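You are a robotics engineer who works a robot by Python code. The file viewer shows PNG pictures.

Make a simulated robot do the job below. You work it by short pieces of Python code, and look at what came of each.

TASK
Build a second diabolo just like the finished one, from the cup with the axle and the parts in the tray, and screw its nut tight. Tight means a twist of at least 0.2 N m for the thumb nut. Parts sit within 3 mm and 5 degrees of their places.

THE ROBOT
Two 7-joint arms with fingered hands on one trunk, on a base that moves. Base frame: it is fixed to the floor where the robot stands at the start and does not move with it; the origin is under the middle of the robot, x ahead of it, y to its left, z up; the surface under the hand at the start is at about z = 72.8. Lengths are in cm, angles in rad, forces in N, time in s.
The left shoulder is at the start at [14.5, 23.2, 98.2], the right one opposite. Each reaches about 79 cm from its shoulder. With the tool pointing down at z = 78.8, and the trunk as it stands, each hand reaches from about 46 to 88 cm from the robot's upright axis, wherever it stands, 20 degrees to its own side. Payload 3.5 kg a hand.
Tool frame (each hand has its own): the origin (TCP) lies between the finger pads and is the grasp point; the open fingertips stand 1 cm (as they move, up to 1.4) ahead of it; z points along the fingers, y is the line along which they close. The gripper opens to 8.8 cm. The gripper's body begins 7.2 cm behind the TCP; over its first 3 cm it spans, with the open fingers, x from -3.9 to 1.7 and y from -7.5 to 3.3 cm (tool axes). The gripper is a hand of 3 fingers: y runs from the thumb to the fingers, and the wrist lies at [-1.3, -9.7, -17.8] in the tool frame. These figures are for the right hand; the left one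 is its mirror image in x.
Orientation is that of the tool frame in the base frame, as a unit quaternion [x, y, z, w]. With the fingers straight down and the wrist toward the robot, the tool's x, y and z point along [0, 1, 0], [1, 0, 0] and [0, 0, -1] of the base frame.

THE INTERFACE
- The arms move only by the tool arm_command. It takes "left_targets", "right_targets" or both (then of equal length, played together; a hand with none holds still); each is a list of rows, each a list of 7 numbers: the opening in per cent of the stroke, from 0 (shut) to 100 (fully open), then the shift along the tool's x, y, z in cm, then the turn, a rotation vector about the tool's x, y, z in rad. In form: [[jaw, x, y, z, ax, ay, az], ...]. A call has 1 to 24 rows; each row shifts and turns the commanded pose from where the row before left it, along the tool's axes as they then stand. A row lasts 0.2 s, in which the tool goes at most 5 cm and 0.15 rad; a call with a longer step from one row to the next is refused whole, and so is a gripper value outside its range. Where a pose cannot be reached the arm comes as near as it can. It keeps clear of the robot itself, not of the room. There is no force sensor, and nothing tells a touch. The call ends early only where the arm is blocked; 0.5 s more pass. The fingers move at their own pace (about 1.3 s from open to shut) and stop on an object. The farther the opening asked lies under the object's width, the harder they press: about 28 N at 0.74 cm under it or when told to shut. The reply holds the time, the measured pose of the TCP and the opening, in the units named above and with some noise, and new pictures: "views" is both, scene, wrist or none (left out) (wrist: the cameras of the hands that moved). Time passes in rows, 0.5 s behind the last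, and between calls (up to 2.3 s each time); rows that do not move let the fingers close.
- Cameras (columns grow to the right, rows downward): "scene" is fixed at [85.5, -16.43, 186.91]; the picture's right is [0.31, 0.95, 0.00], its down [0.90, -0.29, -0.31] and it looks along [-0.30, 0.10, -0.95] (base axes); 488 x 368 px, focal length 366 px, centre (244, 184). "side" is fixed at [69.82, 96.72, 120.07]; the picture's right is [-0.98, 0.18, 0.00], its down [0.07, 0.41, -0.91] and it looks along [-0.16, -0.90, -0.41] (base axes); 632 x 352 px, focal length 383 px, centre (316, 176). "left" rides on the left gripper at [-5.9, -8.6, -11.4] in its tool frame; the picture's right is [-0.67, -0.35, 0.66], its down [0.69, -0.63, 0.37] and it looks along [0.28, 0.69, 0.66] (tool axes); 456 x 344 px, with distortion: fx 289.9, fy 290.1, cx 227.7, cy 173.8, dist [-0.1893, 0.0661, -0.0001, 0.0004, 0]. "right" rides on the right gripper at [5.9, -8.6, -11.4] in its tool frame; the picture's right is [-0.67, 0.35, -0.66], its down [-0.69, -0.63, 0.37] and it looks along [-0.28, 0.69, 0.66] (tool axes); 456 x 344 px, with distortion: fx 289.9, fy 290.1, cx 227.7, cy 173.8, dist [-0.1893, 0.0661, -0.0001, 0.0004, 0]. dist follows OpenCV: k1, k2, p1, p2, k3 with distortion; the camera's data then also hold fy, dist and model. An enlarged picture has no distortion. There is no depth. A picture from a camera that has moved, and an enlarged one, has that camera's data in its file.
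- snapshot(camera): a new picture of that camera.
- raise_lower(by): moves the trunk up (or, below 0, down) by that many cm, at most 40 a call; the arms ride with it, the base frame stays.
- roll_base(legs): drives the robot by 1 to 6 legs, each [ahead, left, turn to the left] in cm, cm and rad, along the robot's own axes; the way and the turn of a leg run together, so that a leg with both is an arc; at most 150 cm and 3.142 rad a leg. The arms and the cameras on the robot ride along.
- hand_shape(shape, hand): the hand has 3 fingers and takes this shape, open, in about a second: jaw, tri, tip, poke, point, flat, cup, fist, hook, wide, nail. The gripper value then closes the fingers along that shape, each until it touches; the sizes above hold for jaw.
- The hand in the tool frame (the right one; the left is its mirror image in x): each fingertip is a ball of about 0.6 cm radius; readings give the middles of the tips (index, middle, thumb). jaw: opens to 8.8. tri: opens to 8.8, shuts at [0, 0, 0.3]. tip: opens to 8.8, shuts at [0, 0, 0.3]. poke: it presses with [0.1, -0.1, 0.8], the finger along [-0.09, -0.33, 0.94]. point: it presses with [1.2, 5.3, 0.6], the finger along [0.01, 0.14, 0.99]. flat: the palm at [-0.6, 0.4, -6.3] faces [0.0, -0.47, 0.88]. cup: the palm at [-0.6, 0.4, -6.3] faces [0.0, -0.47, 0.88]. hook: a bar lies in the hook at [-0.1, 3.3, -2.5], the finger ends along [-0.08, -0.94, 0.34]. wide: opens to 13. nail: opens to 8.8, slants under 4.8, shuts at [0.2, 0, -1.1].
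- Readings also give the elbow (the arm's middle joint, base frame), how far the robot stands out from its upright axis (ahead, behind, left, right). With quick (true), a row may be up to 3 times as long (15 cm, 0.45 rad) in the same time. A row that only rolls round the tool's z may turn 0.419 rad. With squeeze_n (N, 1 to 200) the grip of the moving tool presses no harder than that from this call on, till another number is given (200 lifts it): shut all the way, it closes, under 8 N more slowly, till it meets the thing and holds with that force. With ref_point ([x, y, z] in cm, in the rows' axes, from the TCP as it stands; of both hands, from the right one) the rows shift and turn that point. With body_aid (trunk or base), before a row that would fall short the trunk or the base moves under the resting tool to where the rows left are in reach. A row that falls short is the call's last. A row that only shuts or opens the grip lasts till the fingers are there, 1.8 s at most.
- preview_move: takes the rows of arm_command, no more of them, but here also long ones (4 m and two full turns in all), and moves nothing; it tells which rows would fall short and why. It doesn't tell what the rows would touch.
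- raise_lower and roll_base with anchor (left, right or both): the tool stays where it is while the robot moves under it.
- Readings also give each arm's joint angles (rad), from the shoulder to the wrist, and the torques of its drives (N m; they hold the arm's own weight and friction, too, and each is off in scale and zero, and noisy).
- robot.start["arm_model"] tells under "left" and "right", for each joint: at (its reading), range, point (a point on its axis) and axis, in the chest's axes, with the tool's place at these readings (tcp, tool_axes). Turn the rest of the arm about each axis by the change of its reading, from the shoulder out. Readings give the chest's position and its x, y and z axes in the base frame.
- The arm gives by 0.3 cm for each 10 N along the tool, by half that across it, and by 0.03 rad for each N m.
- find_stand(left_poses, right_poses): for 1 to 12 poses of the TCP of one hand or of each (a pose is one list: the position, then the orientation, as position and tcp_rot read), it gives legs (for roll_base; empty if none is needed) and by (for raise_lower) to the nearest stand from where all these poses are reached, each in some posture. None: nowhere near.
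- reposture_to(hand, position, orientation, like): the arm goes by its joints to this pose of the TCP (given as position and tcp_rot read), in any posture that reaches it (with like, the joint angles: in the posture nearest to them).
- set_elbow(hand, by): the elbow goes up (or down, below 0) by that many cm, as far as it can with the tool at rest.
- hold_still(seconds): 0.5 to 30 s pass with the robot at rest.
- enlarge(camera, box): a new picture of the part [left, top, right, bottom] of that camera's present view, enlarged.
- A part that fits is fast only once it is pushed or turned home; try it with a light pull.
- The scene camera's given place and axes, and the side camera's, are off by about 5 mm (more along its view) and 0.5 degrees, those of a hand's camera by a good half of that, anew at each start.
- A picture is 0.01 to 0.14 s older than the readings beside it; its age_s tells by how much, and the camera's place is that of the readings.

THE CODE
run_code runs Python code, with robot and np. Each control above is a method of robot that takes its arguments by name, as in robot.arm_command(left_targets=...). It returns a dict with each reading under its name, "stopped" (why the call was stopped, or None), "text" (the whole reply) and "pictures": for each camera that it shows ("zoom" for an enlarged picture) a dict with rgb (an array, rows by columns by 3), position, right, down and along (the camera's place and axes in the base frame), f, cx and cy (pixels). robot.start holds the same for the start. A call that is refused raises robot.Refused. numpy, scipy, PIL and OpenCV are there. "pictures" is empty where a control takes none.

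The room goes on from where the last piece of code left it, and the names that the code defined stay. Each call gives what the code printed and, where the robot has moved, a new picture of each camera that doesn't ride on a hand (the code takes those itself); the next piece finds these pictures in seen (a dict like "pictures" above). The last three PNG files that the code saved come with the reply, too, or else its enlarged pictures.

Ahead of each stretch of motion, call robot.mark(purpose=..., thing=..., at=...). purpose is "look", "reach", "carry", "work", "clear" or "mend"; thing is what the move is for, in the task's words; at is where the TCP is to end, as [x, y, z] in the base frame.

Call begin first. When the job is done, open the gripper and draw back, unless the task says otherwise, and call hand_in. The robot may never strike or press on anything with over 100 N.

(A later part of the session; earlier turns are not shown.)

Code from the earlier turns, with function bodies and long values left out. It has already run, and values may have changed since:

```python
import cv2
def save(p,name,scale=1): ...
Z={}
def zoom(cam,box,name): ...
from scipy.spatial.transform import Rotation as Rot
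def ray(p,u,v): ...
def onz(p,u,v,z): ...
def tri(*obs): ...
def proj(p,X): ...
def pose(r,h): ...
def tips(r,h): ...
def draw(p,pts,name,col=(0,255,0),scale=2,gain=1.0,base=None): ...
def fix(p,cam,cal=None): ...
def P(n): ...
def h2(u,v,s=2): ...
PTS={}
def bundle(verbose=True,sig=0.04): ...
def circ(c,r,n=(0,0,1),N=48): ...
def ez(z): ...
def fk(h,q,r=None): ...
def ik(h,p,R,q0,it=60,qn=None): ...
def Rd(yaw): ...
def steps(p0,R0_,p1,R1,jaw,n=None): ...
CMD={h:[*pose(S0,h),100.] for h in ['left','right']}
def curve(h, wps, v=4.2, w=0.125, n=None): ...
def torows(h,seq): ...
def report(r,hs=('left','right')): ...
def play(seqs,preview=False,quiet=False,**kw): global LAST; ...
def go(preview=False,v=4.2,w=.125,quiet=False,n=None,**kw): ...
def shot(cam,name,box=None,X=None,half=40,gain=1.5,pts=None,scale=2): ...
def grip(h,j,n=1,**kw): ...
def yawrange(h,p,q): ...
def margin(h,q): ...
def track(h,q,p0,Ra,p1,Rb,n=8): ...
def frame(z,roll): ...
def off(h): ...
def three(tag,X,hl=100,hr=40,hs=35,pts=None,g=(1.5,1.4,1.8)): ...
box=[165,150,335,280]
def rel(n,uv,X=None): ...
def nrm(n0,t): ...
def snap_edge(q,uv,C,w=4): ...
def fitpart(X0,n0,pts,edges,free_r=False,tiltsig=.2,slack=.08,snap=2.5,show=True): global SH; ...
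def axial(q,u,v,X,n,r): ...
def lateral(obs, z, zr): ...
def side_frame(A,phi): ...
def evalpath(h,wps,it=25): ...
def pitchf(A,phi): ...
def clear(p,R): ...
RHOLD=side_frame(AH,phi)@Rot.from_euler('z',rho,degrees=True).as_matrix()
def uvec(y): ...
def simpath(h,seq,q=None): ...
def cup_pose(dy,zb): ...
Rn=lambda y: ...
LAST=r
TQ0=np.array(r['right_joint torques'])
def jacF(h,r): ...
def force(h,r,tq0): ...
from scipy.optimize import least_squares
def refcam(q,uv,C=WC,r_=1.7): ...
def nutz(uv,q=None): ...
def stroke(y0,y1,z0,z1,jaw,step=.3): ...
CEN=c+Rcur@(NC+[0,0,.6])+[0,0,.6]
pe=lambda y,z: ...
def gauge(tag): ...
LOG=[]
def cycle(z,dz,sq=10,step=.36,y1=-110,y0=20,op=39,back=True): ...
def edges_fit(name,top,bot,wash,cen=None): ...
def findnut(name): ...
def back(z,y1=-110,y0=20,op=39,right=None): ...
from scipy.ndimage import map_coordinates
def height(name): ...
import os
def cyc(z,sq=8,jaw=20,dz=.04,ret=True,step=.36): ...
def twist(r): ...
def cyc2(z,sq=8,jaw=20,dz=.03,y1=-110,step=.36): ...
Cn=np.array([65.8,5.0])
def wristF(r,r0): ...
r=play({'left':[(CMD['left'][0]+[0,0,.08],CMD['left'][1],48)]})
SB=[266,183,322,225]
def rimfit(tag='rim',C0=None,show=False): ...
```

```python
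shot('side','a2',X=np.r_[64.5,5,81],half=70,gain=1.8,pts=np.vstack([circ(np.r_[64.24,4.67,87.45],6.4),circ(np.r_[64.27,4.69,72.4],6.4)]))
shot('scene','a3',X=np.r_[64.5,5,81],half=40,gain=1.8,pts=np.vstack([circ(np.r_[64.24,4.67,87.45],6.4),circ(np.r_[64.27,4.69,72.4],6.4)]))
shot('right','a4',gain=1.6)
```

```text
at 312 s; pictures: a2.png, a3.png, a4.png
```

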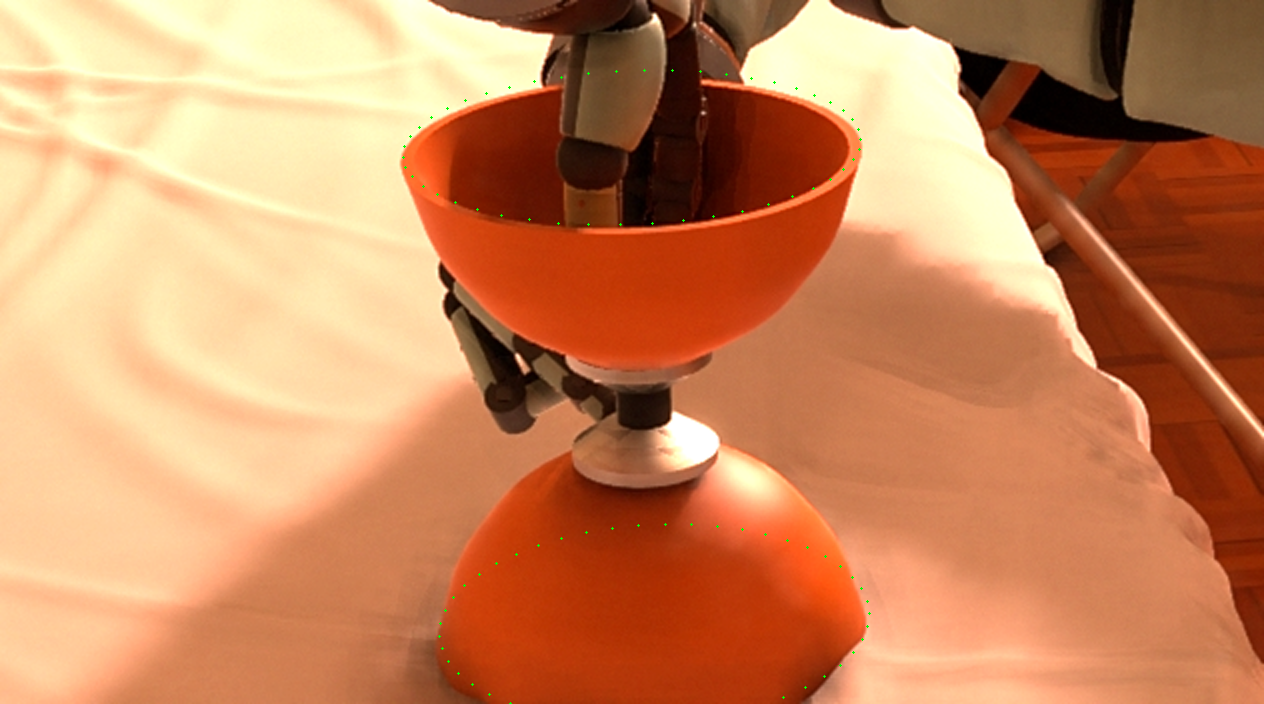

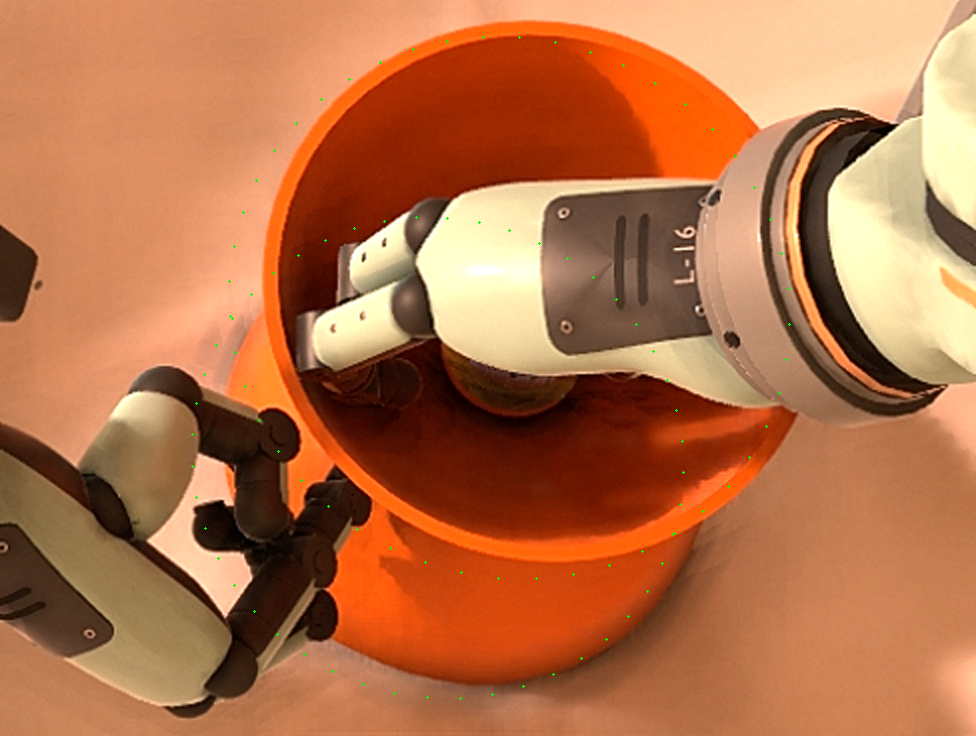

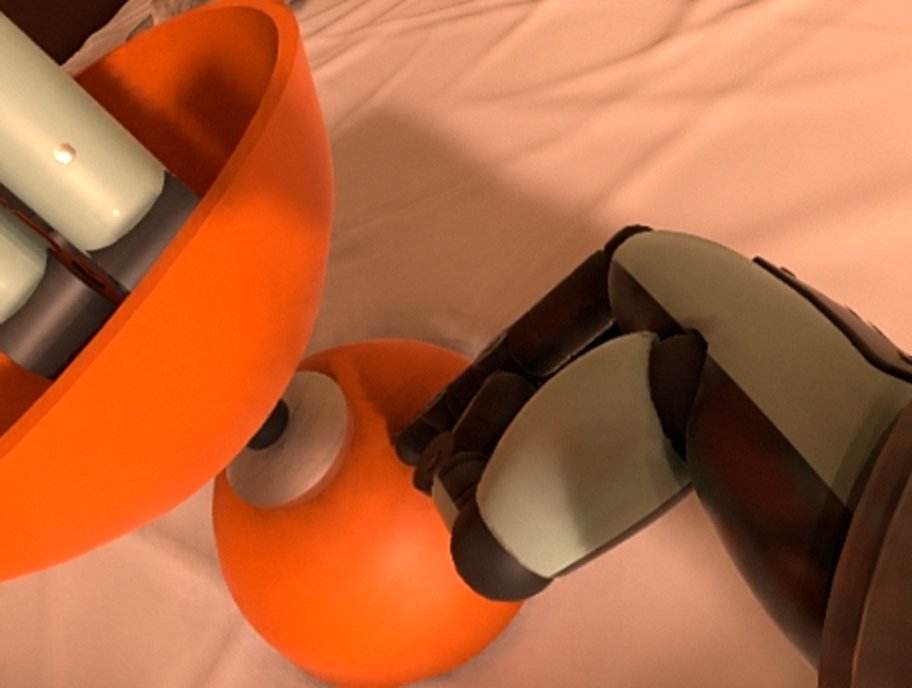

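```python
SB=[262,183,322,228]
def rimfit(tag='rim',C0=None,show=False):
    q=shot('scene',tag,box=SB,gain=1.5);im=np.asarray(Z[tag]['rgb']).astype(float);f=cv2.GaussianBlur((im[...,2]+im[...,1]*.3)/(im[...,0]+5),(0,0),.8)
    C=C0.copy()
    for it,w in enumerate((.9,.3)):
        pts=[]
        for a in np.radians(np.arange(20,275,4)):
            rr=np.linspace(6.4-w,6.4+w,80);uv=proj(q,C+np.outer(rr,[np.cos(a),np.sin(a),0]))
            if uv[:,0].min()<1 or uv[:,0].max()>im.shape[1]-2 or uv[:,1].min()<1 or uv[:,1].max()>im.shape[0]-2: continue
            v=map_coordinates(f,[uv[:,1],uv[:,0]],order=1);g=np.gradient(v,rr)*(v>.25)*(v<.6);i=np.argmax(g)
            if g[i]>.8 and 3<i<76 and v[-1]>.45 and v[-1]<.9 and v[0]<.45: pts.append(C+rr[i]*np.array([np.cos(a),np.sin(a),0]))
        pts=np.array(pts);s=least_squares(lambda x:np.linalg.norm(pts[:,:2]-x[:2],axis=1)-6.408,[C[0],C[1]],loss='cauchy',f_scale=.03);C[:2]=s.x
    if show: draw(q,pts,tag+'.png');print(len(pts),s.x,np.median(np.abs(s.fun)).round(3))
    else: os.remove(tag+'.png')
    return s.x[:2]
C=rimfit(C0=np.array([64.1,5.3,87.45]),show=True)
```

```text
35 [63.524  5.392] 0.005
at 315 s; pictures: rim.png
```

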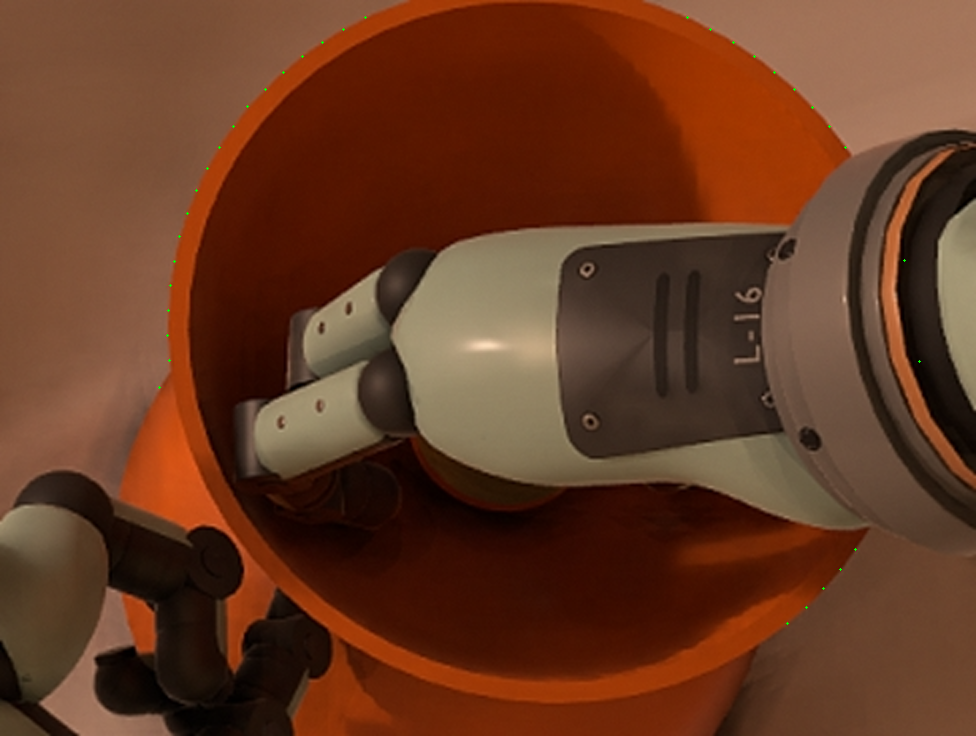

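```python
CEN[:2]=np.array([63.75,5.4]);cl=CMD['left'][0].copy();c=CMD['right'][0].copy()
sl=[(cl+[-.3,.3,.9],Rd(-110),44),(pe(-110,85.4),Rd(-110),44)]+stroke(-110,20,85.4,85.4,44,.36)
sr=[(np.r_[c[:2],78.0],RHOLD,100),(np.r_[c[:2]+[-.3,.3],78.6],RHOLD,100),(np.r_[c[:2]+[-.6,.6],78.7],RHOLD,100)]
r=play({'left':sl,'right':sr})
C=rimfit(C0=np.array([63.4,5.4,87.45]),show=True)
print(force('right',r,TQ0),twist(r),wristF(r,r)[0])
shot('left','b2',box=[200,175,320,265],gain=3)
shot('side','a2',X=np.r_[C,81],half=70,gain=1.8,pts=np.vstack([circ(np.r_[C,87.45],6.4),circ(np.r_[C,72.4],6.4)]));
```

```text
t 318.7 stopped None
left [63.8   5.42 85.32] err [-0.034  0.075 -0.08 ] rot [0.07 0.09 0.2 ] gap 3.8 tips [[-0.51, 2.47, 0.27], [0.86, 2.54, 0.3], [0.01, -2.6, 0.24]] elbow [41.89, 28.79, 106.01] q [2.042, 1.122, -1.463, 1.936, 1.716, -1.801, 2.218] tq [11.49, 1.65, 3.85, -0.89, -0.38, -0.04, 0.01]
right [64.34  2.04 78.6 ] err [-0.039 -0.15  -0.1  ] rot [-0.1  -0.21  0.1 ] gap 0.01 tips [[0.18, 0.08, 0.33], [-0.79, -0.29, -4.01], [0.51, -0.19, -3.47]] elbow [44.82, -39.41, 86.67] q [1.454, 0.564, -0.962, 1.499, -2.182, 0.853, -1.833] tq [14.82, 3.34, 6.03, 2.0, 0.06, -0.39, 0.01]
48 [63.552  5.365] 0.004
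[ 0.045  0.757 -0.439] 0.050279765832293426 [-0.365 -0.175  0.119]
at 319 s; pictures: scene, side, rim.png, b2.png, a2.png
```

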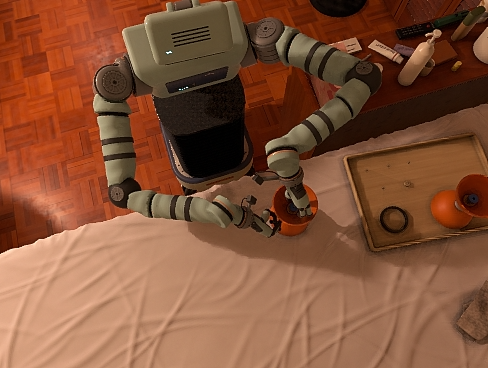

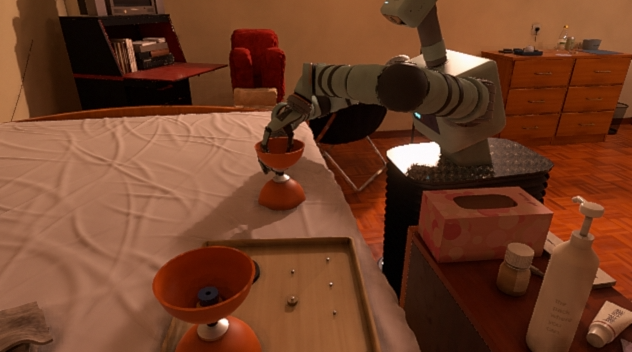

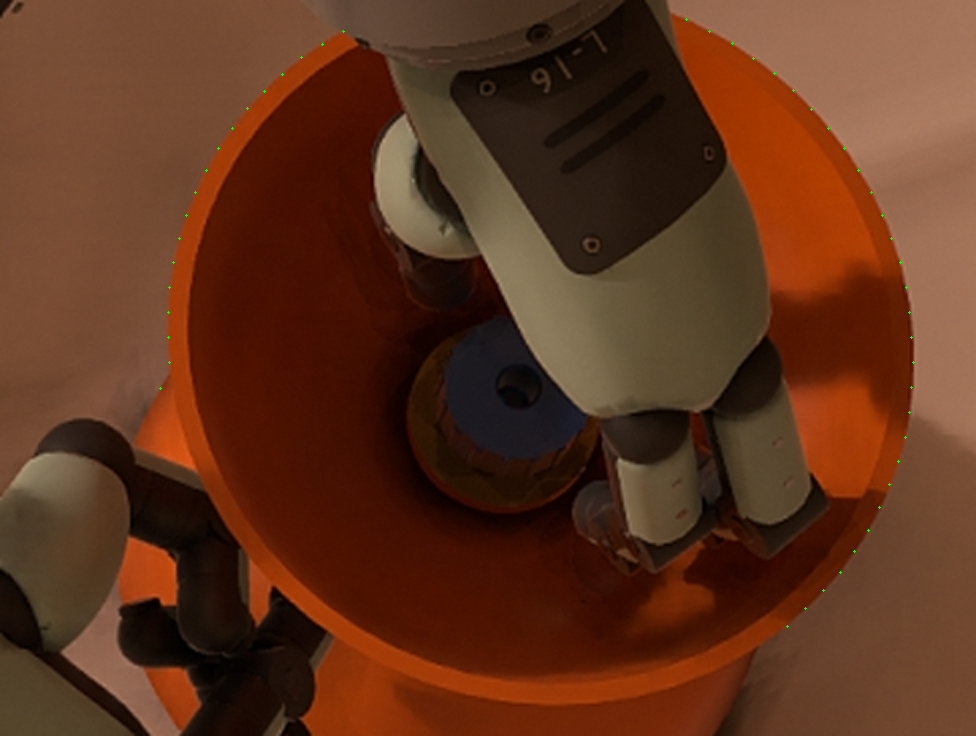

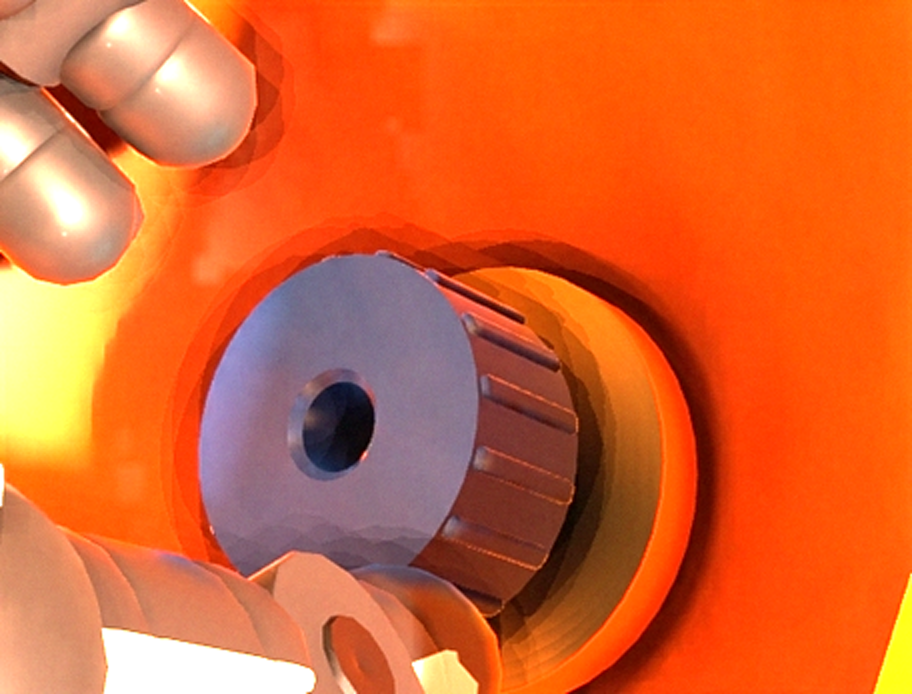

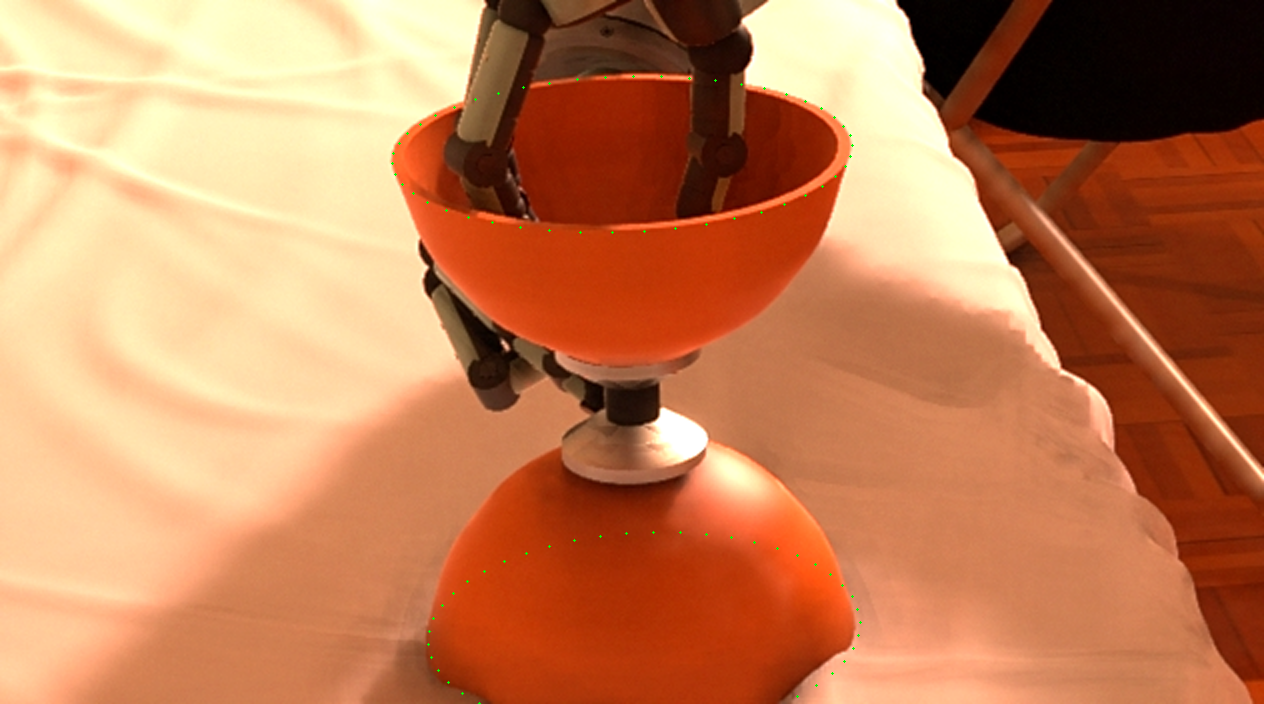

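```python
def edges_fit2(name,top,bot,wash,washb,cen=None,x0=None):
    q=P(name)
    def dist(C,r_,uv):
        Cc=proj(q,circ(C,r_,N=1440));out=[]
        for u,v in uv:
            m=np.array(h2(u,v));i=np.argmin(((Cc-m)**2).sum(1));t=Cc[(i+1)%1440]-Cc[i-1];t/=np.linalg.norm(t);out.append((m-Cc[i])@np.array([t[1],-t[0]]))
        return out
    def res(x):
        N1=x[:3];Wc=N1-[0,0,x[3]]+[x[4],x[5],0]
        return np.array(dist(N1,1.3,top)+dist(N1-[0,0,1.3],1.3,bot)+dist(Wc,1.7,wash)+dist(Wc-[0,0,.5],1.7,washb)+(list(proj(q,N1)[0]-h2(*cen)) if cen else [])+[x[4]*30,x[5]*30])
    jac=lambda x:np.stack([(res(x+.005*e)-res(x-.005*e))/.01 for e in np.eye(6)],1)
    s=least_squares(res,np.r_[x0,1.85,0,0],jac=jac);print(s.x,s.fun.round(1));return s.x
X5=edges_fit2('b2',[(360,254),(290,280),(235,335),(205,410),(200,480),(435,285),(468,340),(478,410),(464,485),(425,550)],[(577,440),(570,505),(545,565)],[(510,267),(580,290),(635,345),(660,420),(660,500),(630,590),(580,655)],[(690,420),(696,490),(680,570),(630,650)],(332,424),[63.6,5.4,84.35])
M_=PTS['mnut']
shot('side','b3',X=M_-[0,0,.8],half=26,gain=3)
shot('scene','b4',X=M_-[0,0,.8],half=12,gain=3)
shot('scene','b5',X=np.r_[C,83.5],half=12,gain=3);
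```

```text
[63.679  5.32  84.466  1.802  0.006 -0.02 ] [-0.4  0.8 -0.1  0.3  0.1  0.   0.4  0.4 -0.4 -0.   0.8  0.4 -0.8 -0.7  0.  -0.7  0.1  0.3 -0.  -0.8  0.3  0.5 -0.1 -0.1 -0.   0.7  0.2 -0.6]
at 319 s; pictures: b3.png, b4.png, b5.png
```

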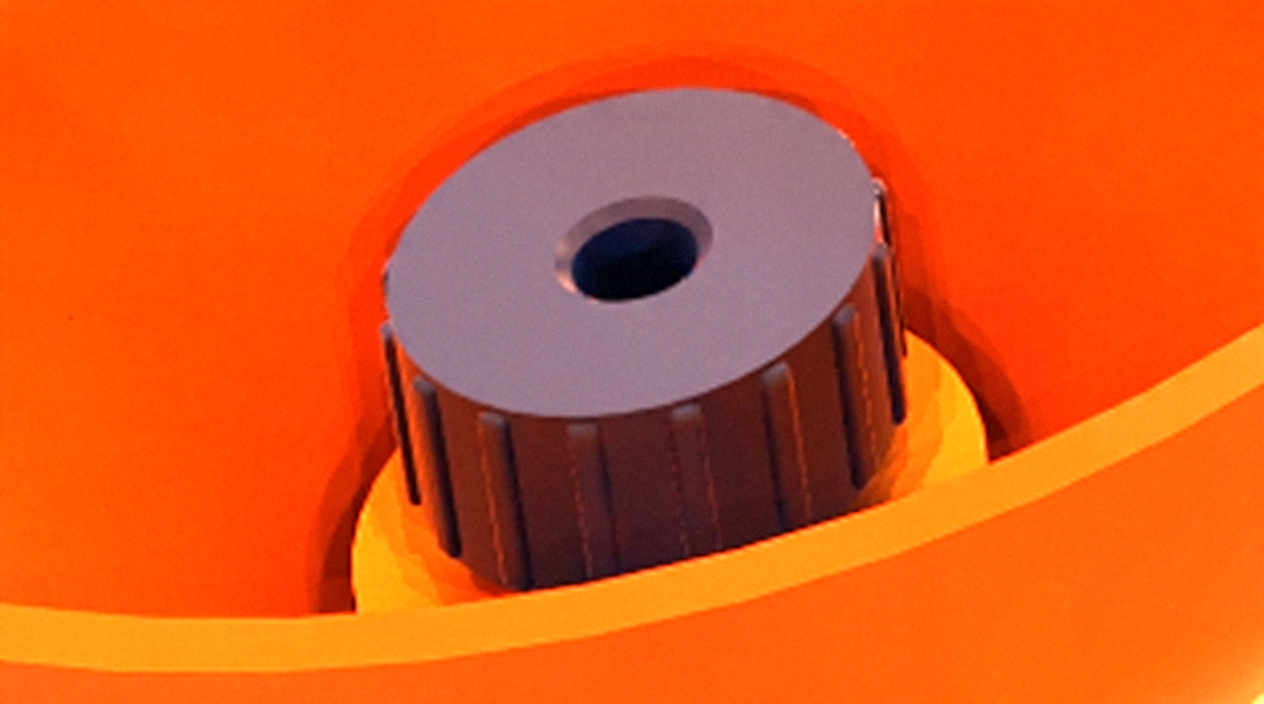

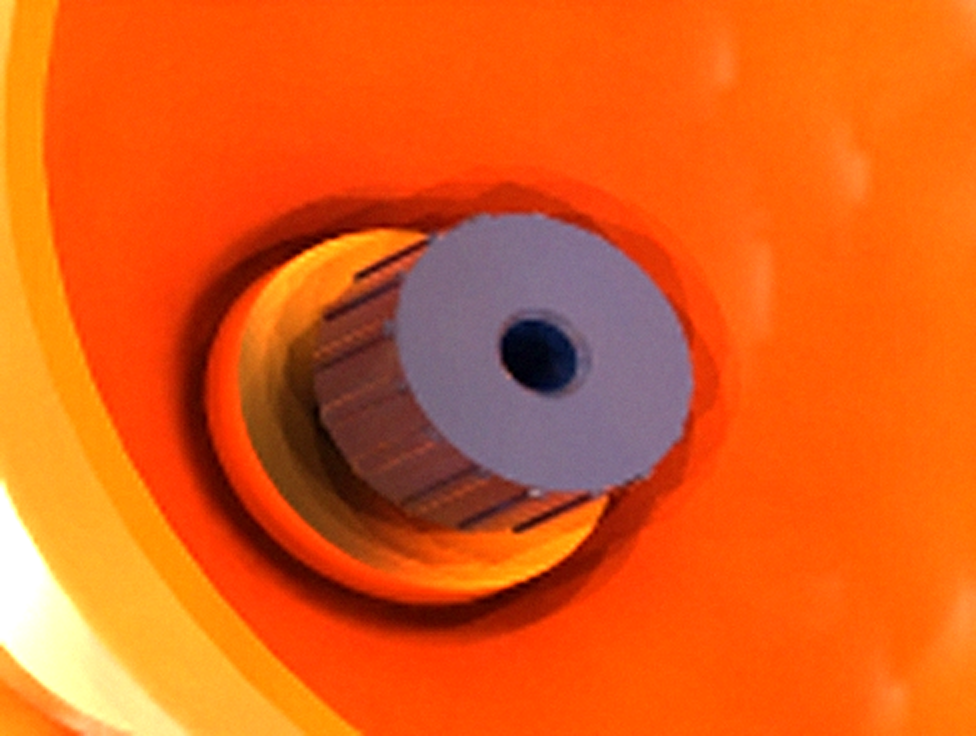

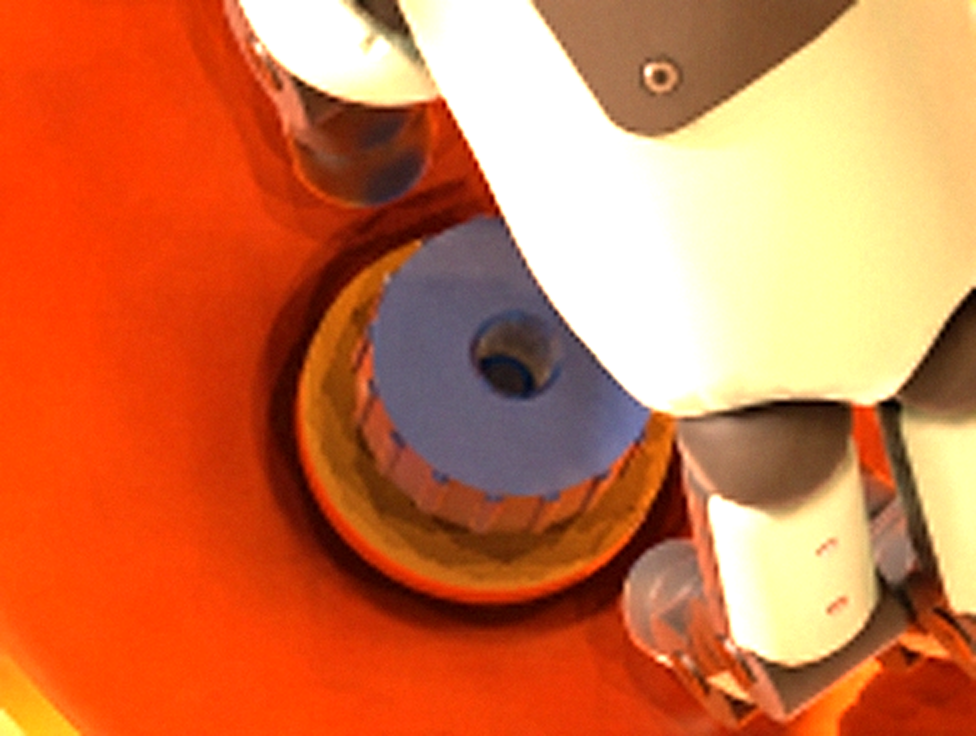

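```python
def cam2tool(name,X):
    q=P(name);z_=Z[name];M=np.stack([z_['right'],z_['down'],z_['along']],1);Mt=np.stack([[-.67,-.35,.66],[.69,-.63,.37],[.28,.69,.66]],1)
    R=CMD['left'][1];return R.T@(X-np.array(z_['position']))+np.array([-5.9,-8.6,-11.4])
nt=cam2tool('b2',X5[:3]);print('nut top in tool',nt)
want=np.array([.05,-.04,-.42]);tg=CMD['left'][0]+Rd(20)@(nt-want);print(tg,tg-np.r_[C,0])
robot.mark(purpose='work',thing='thumb nut',at=tg.round(1).tolist())
tg[2]-=.1
c=CMD['right'][0].copy();hh=np.array([C[0]+.83,C[1]-3.0])
r=play({'right':[(np.r_[hh,zz],RHOLD,100) for zz in (78.45,78.1,77.8,77.5,77.28)],'left':[(np.r_[tg[:2],85.1],Rd(20),42),(np.r_[tg[:2],84.6],Rd(20),41),(np.r_[tg[:2],84.1],Rd(20),40),(tg,Rd(20),39)]})
print(force('right',r,TQ0),rimfit(C0=np.r_[C,87.45]),twist(r))
shot('left','a1',box=box,gain=2.6)
```

```text
nut top in tool [ 0.039 -0.299  0.864]
[63.594  5.246 84.116] [ 0.042 -0.118 84.116]
t 320.9 stopped None
right [64.37  2.16 77.76] err [-0.012 -0.205  0.48 ] rot [ 0.32 -0.26 -0.02] gap 0.01 tips [[0.2, -0.35, 0.11], [-0.79, -0.29, -4.01], [0.47, -0.3, -3.4]] elbow [44.57, -39.14, 86.16] q [1.438, 0.552, -0.965, 1.48, -2.178, 0.827, -1.843] tq [6.81, 2.37, -2.12, 0.21, -0.14, 1.92, -0.51]
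left [63.62  5.37 84.1 ] err [0.026 0.124 0.084] rot [0.13 0.19 0.2 ] gap 3.47 tips [[-0.48, 2.25, 0.33], [0.9, 2.28, 0.37], [-0.02, -2.4, 0.16]] elbow [41.92, 29.4, 105.69] q [2.014, 1.115, -1.473, 1.946, 1.679, -1.785, 2.234] tq [11.58, 2.24, 4.06, -1.01, -0.34, 0.06, 0.02]
[ -3.278   1.5   -16.947] [63.56  5.36] 0.054053767131604154
at 321 s; pictures: scene, side, a1.png
```

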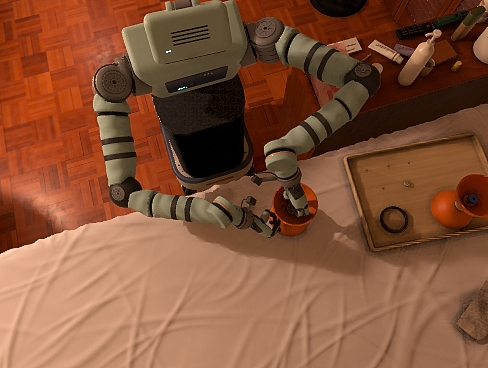

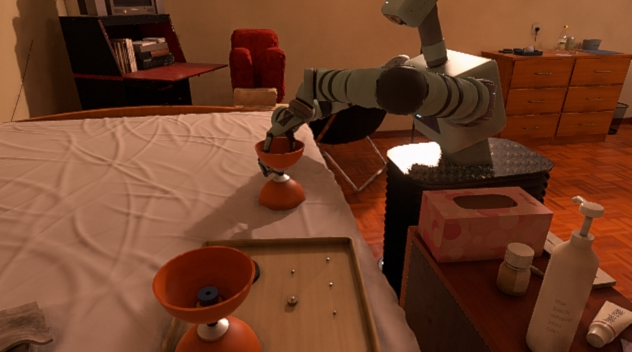

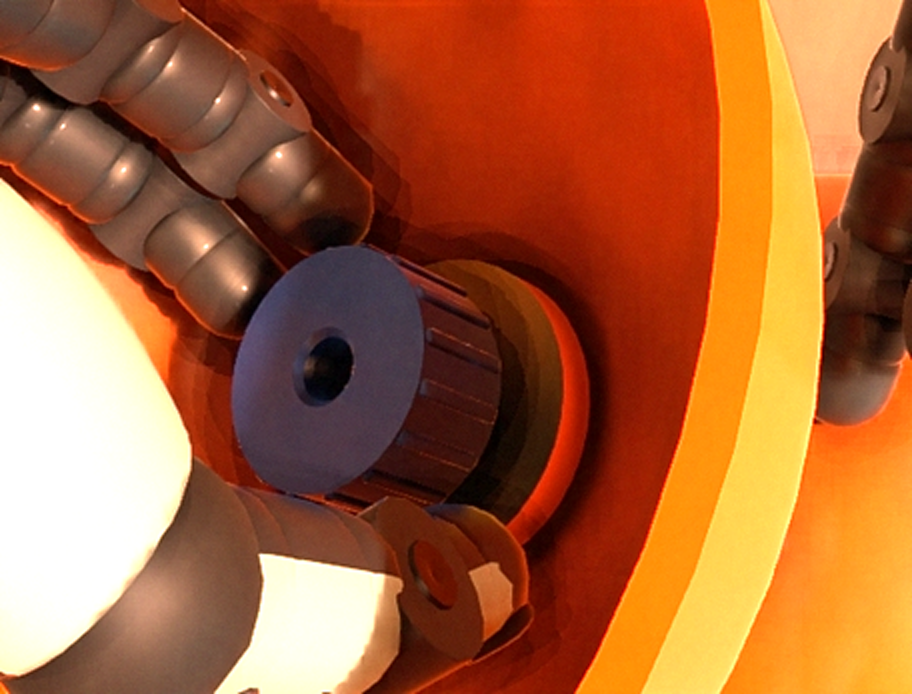

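```python
tg2=tg+np.array([.25,.09,-.12]);c=CMD['right'][0].copy()
r=play({'left':[(tg2,Rd(20),39)],'right':[(c-[0,0,.15],RHOLD,100)]},quiet=True)
T0=[twist(r)]
r=play({'left':[(tg2,Rd(20),12)]},squeeze_n=16)
T0.append(twist(r));print(T0,wristF(r,r)[0],force('right',r,TQ0),rimfit(C0=np.r_[C,87.45]))
NC=np.array([.03,-.06,0]);CEN[:2]=(tg2+Rd(20)@NC)[:2];zt=tg2[2]
shot('left','s',box=[190,170,290,250],gain=3)
shot('scene','s2',X=np.r_[C,83.5],half=12,gain=3);
```

```text
t 322.7 stopped None
left [63.64  5.22 83.93] err [-0.204 -0.116  0.034] rot [0.13 0.19 0.2 ] gap 2.08 tips [[-0.52, 1.44, 0.32], [1.03, 1.43, 0.23], [-0.05, -1.67, 0.22]] elbow [41.85, 29.31, 105.37] q [2.009, 1.114, -1.471, 1.939, 1.672, -1.778, 2.225] tq [11.15, 2.84, 4.29, -2.29, -1.45, -0.41, 0.0]
[-0.010476519433560103, 0.1800578248657286] [-1.415 -0.389  0.293] [ -1.461   3.208 -21.029] [63.556  5.361]
at 323 s; pictures: scene, side, s.png, s2.png
```

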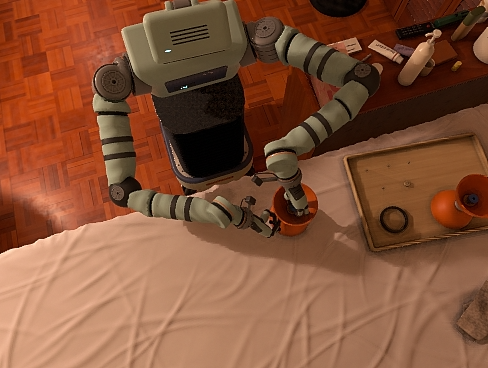

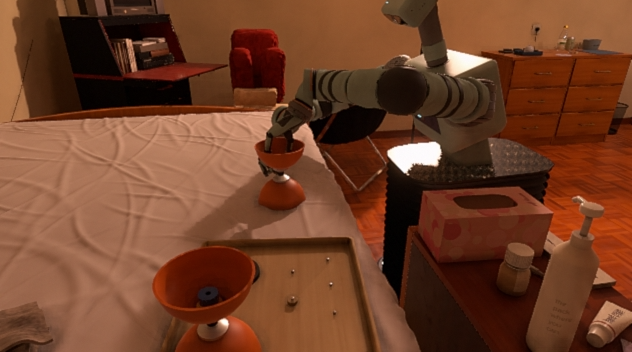

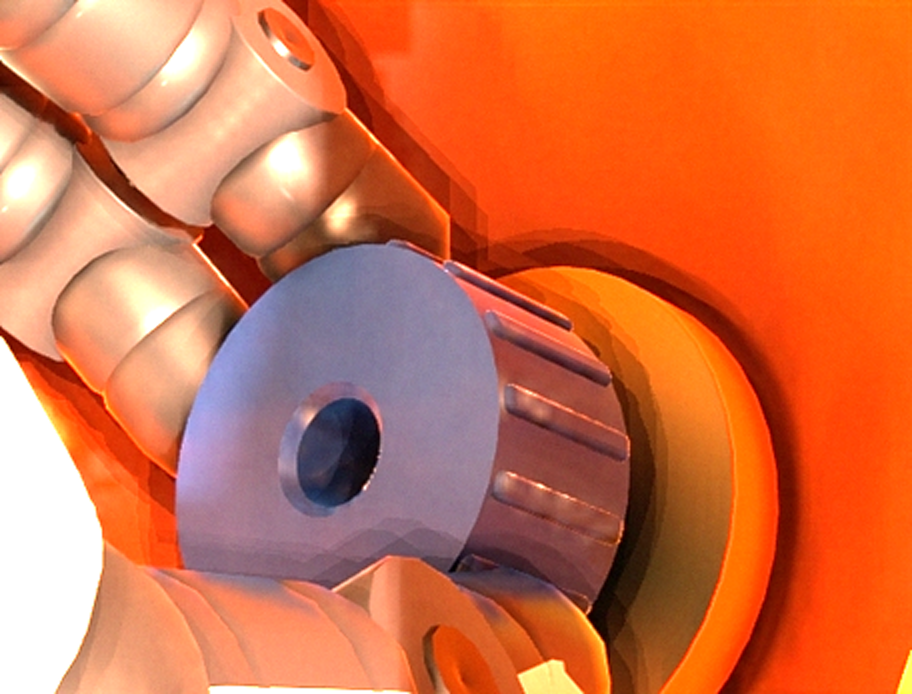

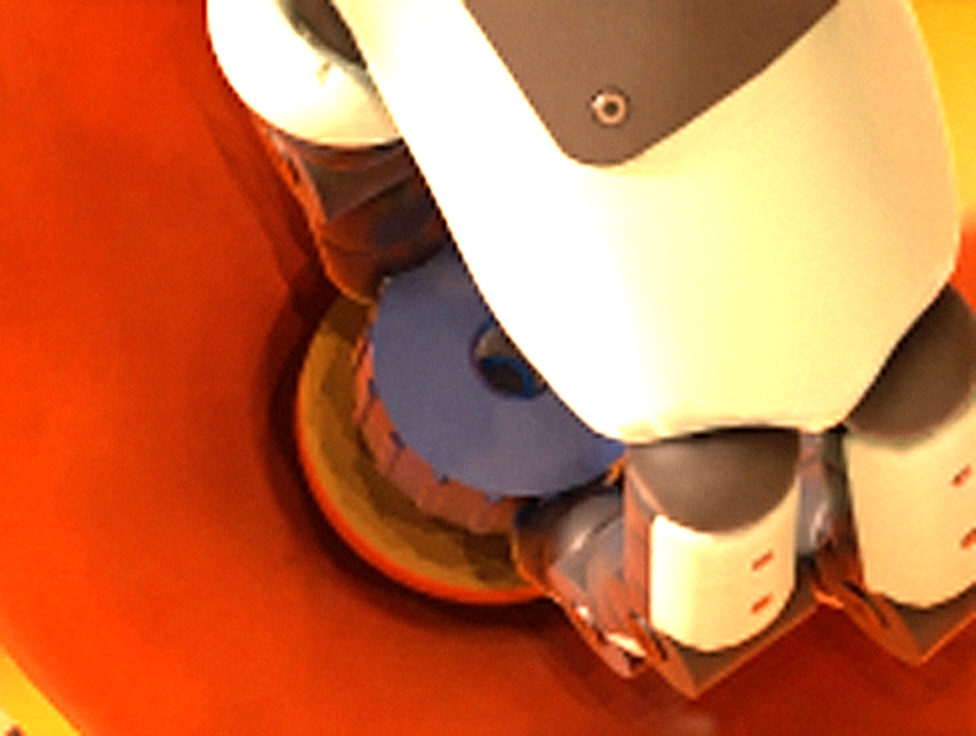

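```python
CEN[:2]-=.11*Rd(20)[:2,1];YAW=20
def ribphase(name):
    # angle of the ribs about the nut's axis in the base frame, modulo the rib pitch
    return None
def tstep(y1,n=2,dxy=(0,0),jaw=12,extra=1,tag='e',**kw):
    global YAW
    y0=YAW;c0=CEN[:2].copy();seq=[]
    for k in range(1,n+1):
        y=y0+(y1-y0)*k/n;CEN[:2]=c0+np.array(dxy)*k/n;seq.append((pe(y,zt),Rd(y),jaw))
    r=play({'left':seq},quiet=True,**kw);YAW=y1;rs=[r]
    for k in range(extra): rs.append(robot.hold_still(seconds=.5))
    M=np.mean([wristF(x,x)[0] for x in rs],0)-np.array([-.36,-.05,.04])
    print('yaw',y1,'twist',[round(twist(x),2) for x in rs],'t7',[x['left_joint torques'][6] for x in rs],'Fx,Fy',round(M[1]/.18,1),round(-M[0]/.18,1),'tips',rs[-1]['left_fingertips'],'rz',np.degrees(Rot.from_matrix(pose(r,'left')[1]@CMD['left'][1].T).as_rotvec())[2].round(2),'RF',force('right',r,TQ0).round(1),r['right_fingertips'][0],'C',rimfit(C0=np.r_[C,87.45]).round(2),r['stopped'])
    shot('left',tag,box=[190,170,290,250],gain=3);return rs
rs=tstep(10,tag='e1');rs=tstep(0,tag='e2')
shot('scene','s2',X=np.r_[C,83.5],half=12,gain=3);
```

```text
yaw 10 twist [0.11, 0.24] t7 [0.05, -0.08] Fx,Fy -1.8 3.7 tips [[-0.52, 1.44, 0.32], [1.02, 1.43, 0.2], [-0.18, -1.63, 0.2]] rz 0.3 RF [  0.6   6.7 -22.2] [0.16, -0.25, 0.19] C [63.56  5.37] None
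yaw 0 twist [0.27, 0.07] t7 [-0.02, 0.06] Fx,Fy -3.6 1.2 tips [[-0.52, 1.44, 0.32], [0.88, 1.45, 0.26], [-0.18, -1.63, 0.2]] rz 0.16 RF [  3.1   8.3 -23.5] [0.19, -0.07, 0.22] C [63.56  5.37] None
at 326 s; pictures: scene, side, e1.png, e2.png, s2.png
```

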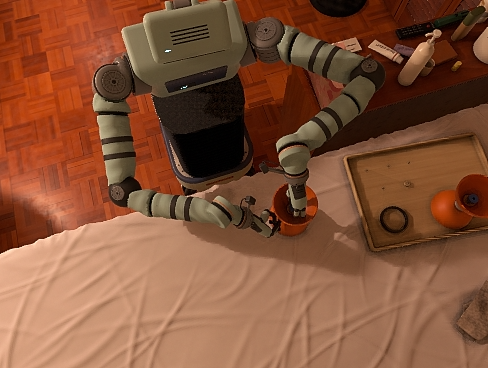

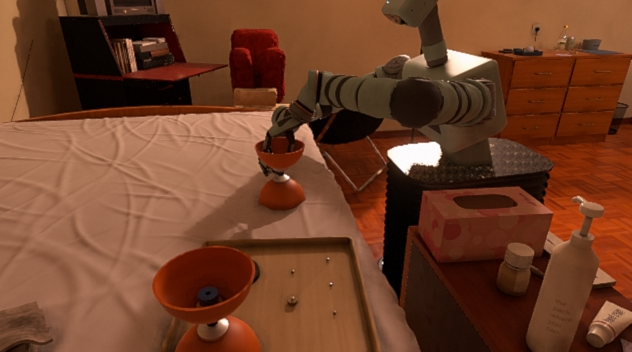

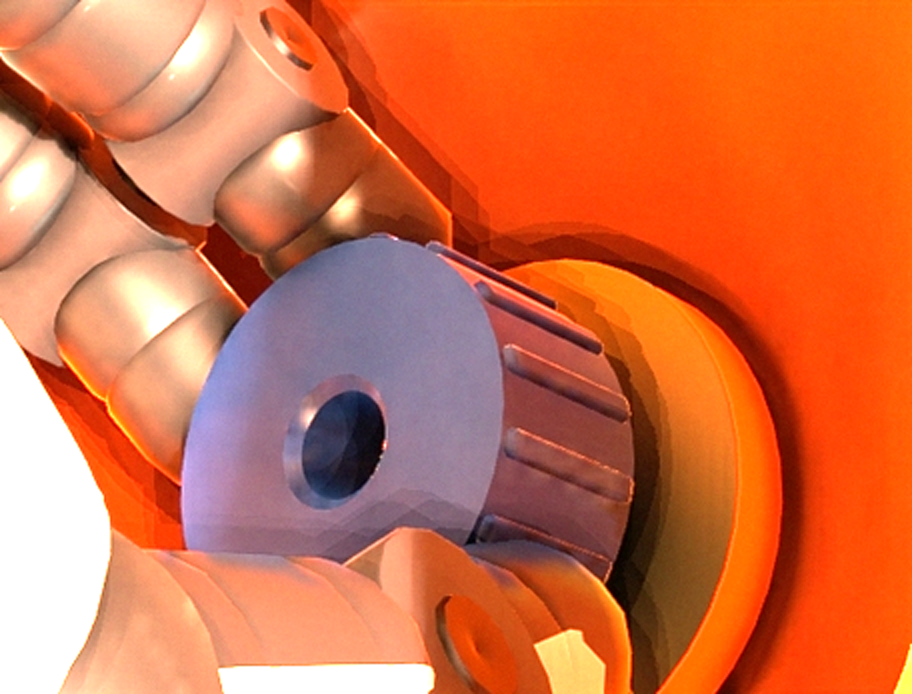

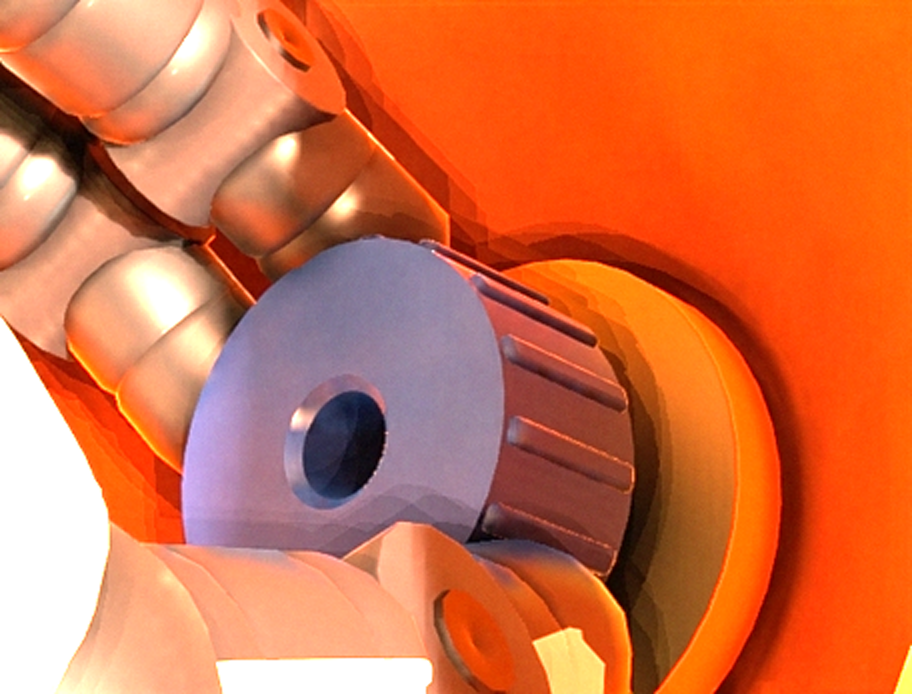

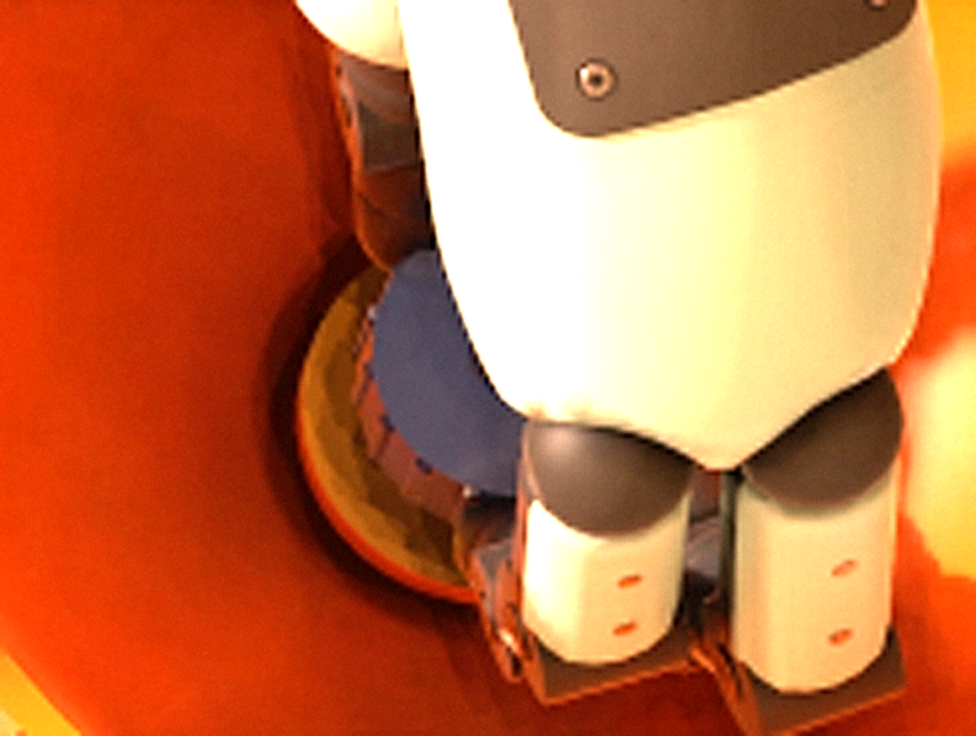

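```python
rs=tstep(-12,tag='e1');rs=tstep(-24,tag='e2')
```

```text
yaw -12 twist [0.25, 0.16] t7 [-0.04, 0.01] Fx,Fy -2.8 3.1 tips [[-0.52, 1.44, 0.32], [0.99, 1.39, 0.21], [-0.03, -1.62, 0.18]] rz 0.55 RF [  1.4   6.5 -21.9] [0.19, -0.07, 0.22] C [63.56  5.37] None
yaw -24 twist [0.24, 0.24] t7 [-0.11, -0.09] Fx,Fy -0.5 4.9 tips [[-0.52, 1.44, 0.32], [0.99, 1.39, 0.21], [-0.03, -1.62, 0.18]] rz 0.43 RF [  1.4   6.8 -22. ] [0.26, -0.14, 0.12] C [63.56  5.37] None
at 328 s; pictures: scene, side, e1.png, e2.png
```

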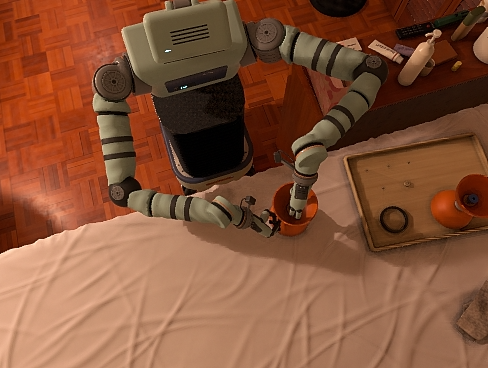

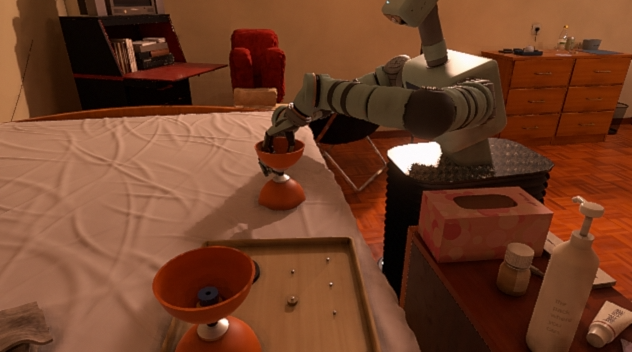

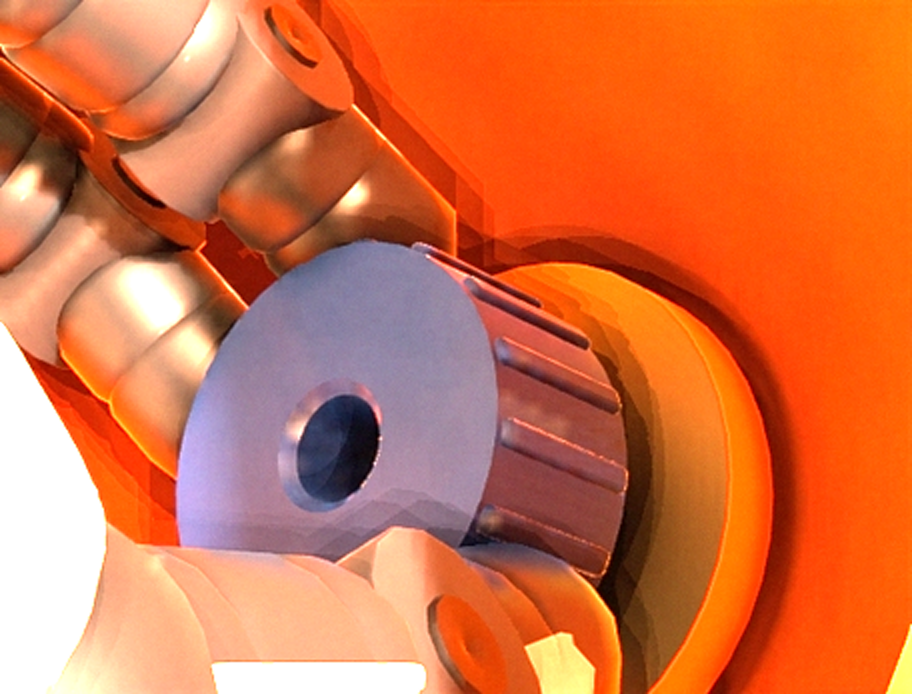

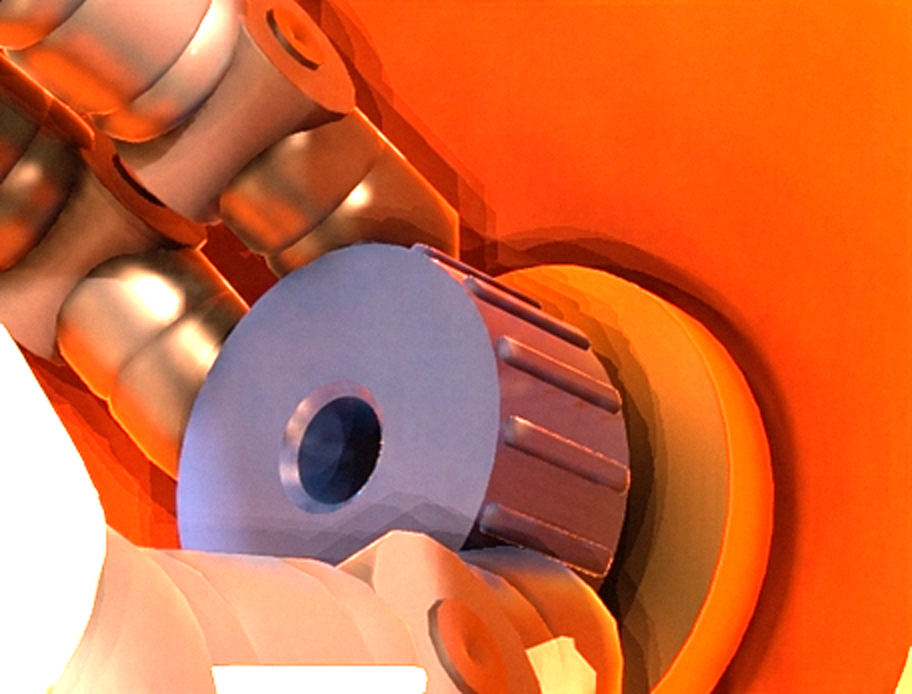

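```python
rs=tstep(-39,tag='e1',dxy=-.04*Rd(-24)[:2,1]);rs=tstep(-54,tag='e2')
```

```text
yaw -39 twist [0.26, 0.25] t7 [-0.13, -0.12] Fx,Fy 0.4 6.5 tips [[-0.52, 1.44, 0.32], [0.99, 1.39, 0.21], [-0.03, -1.62, 0.18]] rz 0.34 RF [  0.7   7.  -21.3] [0.26, -0.14, 0.12] C [63.57  5.37] None
yaw -54 twist [0.28, 0.31] t7 [-0.11, -0.11] Fx,Fy -1.8 4.1 tips [[-0.52, 1.44, 0.32], [0.99, 1.39, 0.21], [-0.03, -1.62, 0.18]] rz 0.83 RF [  2.1   8.1 -22.6] [0.26, -0.14, 0.12] C [63.57  5.37] None
at 331 s; pictures: scene, side, e1.png, e2.png
```

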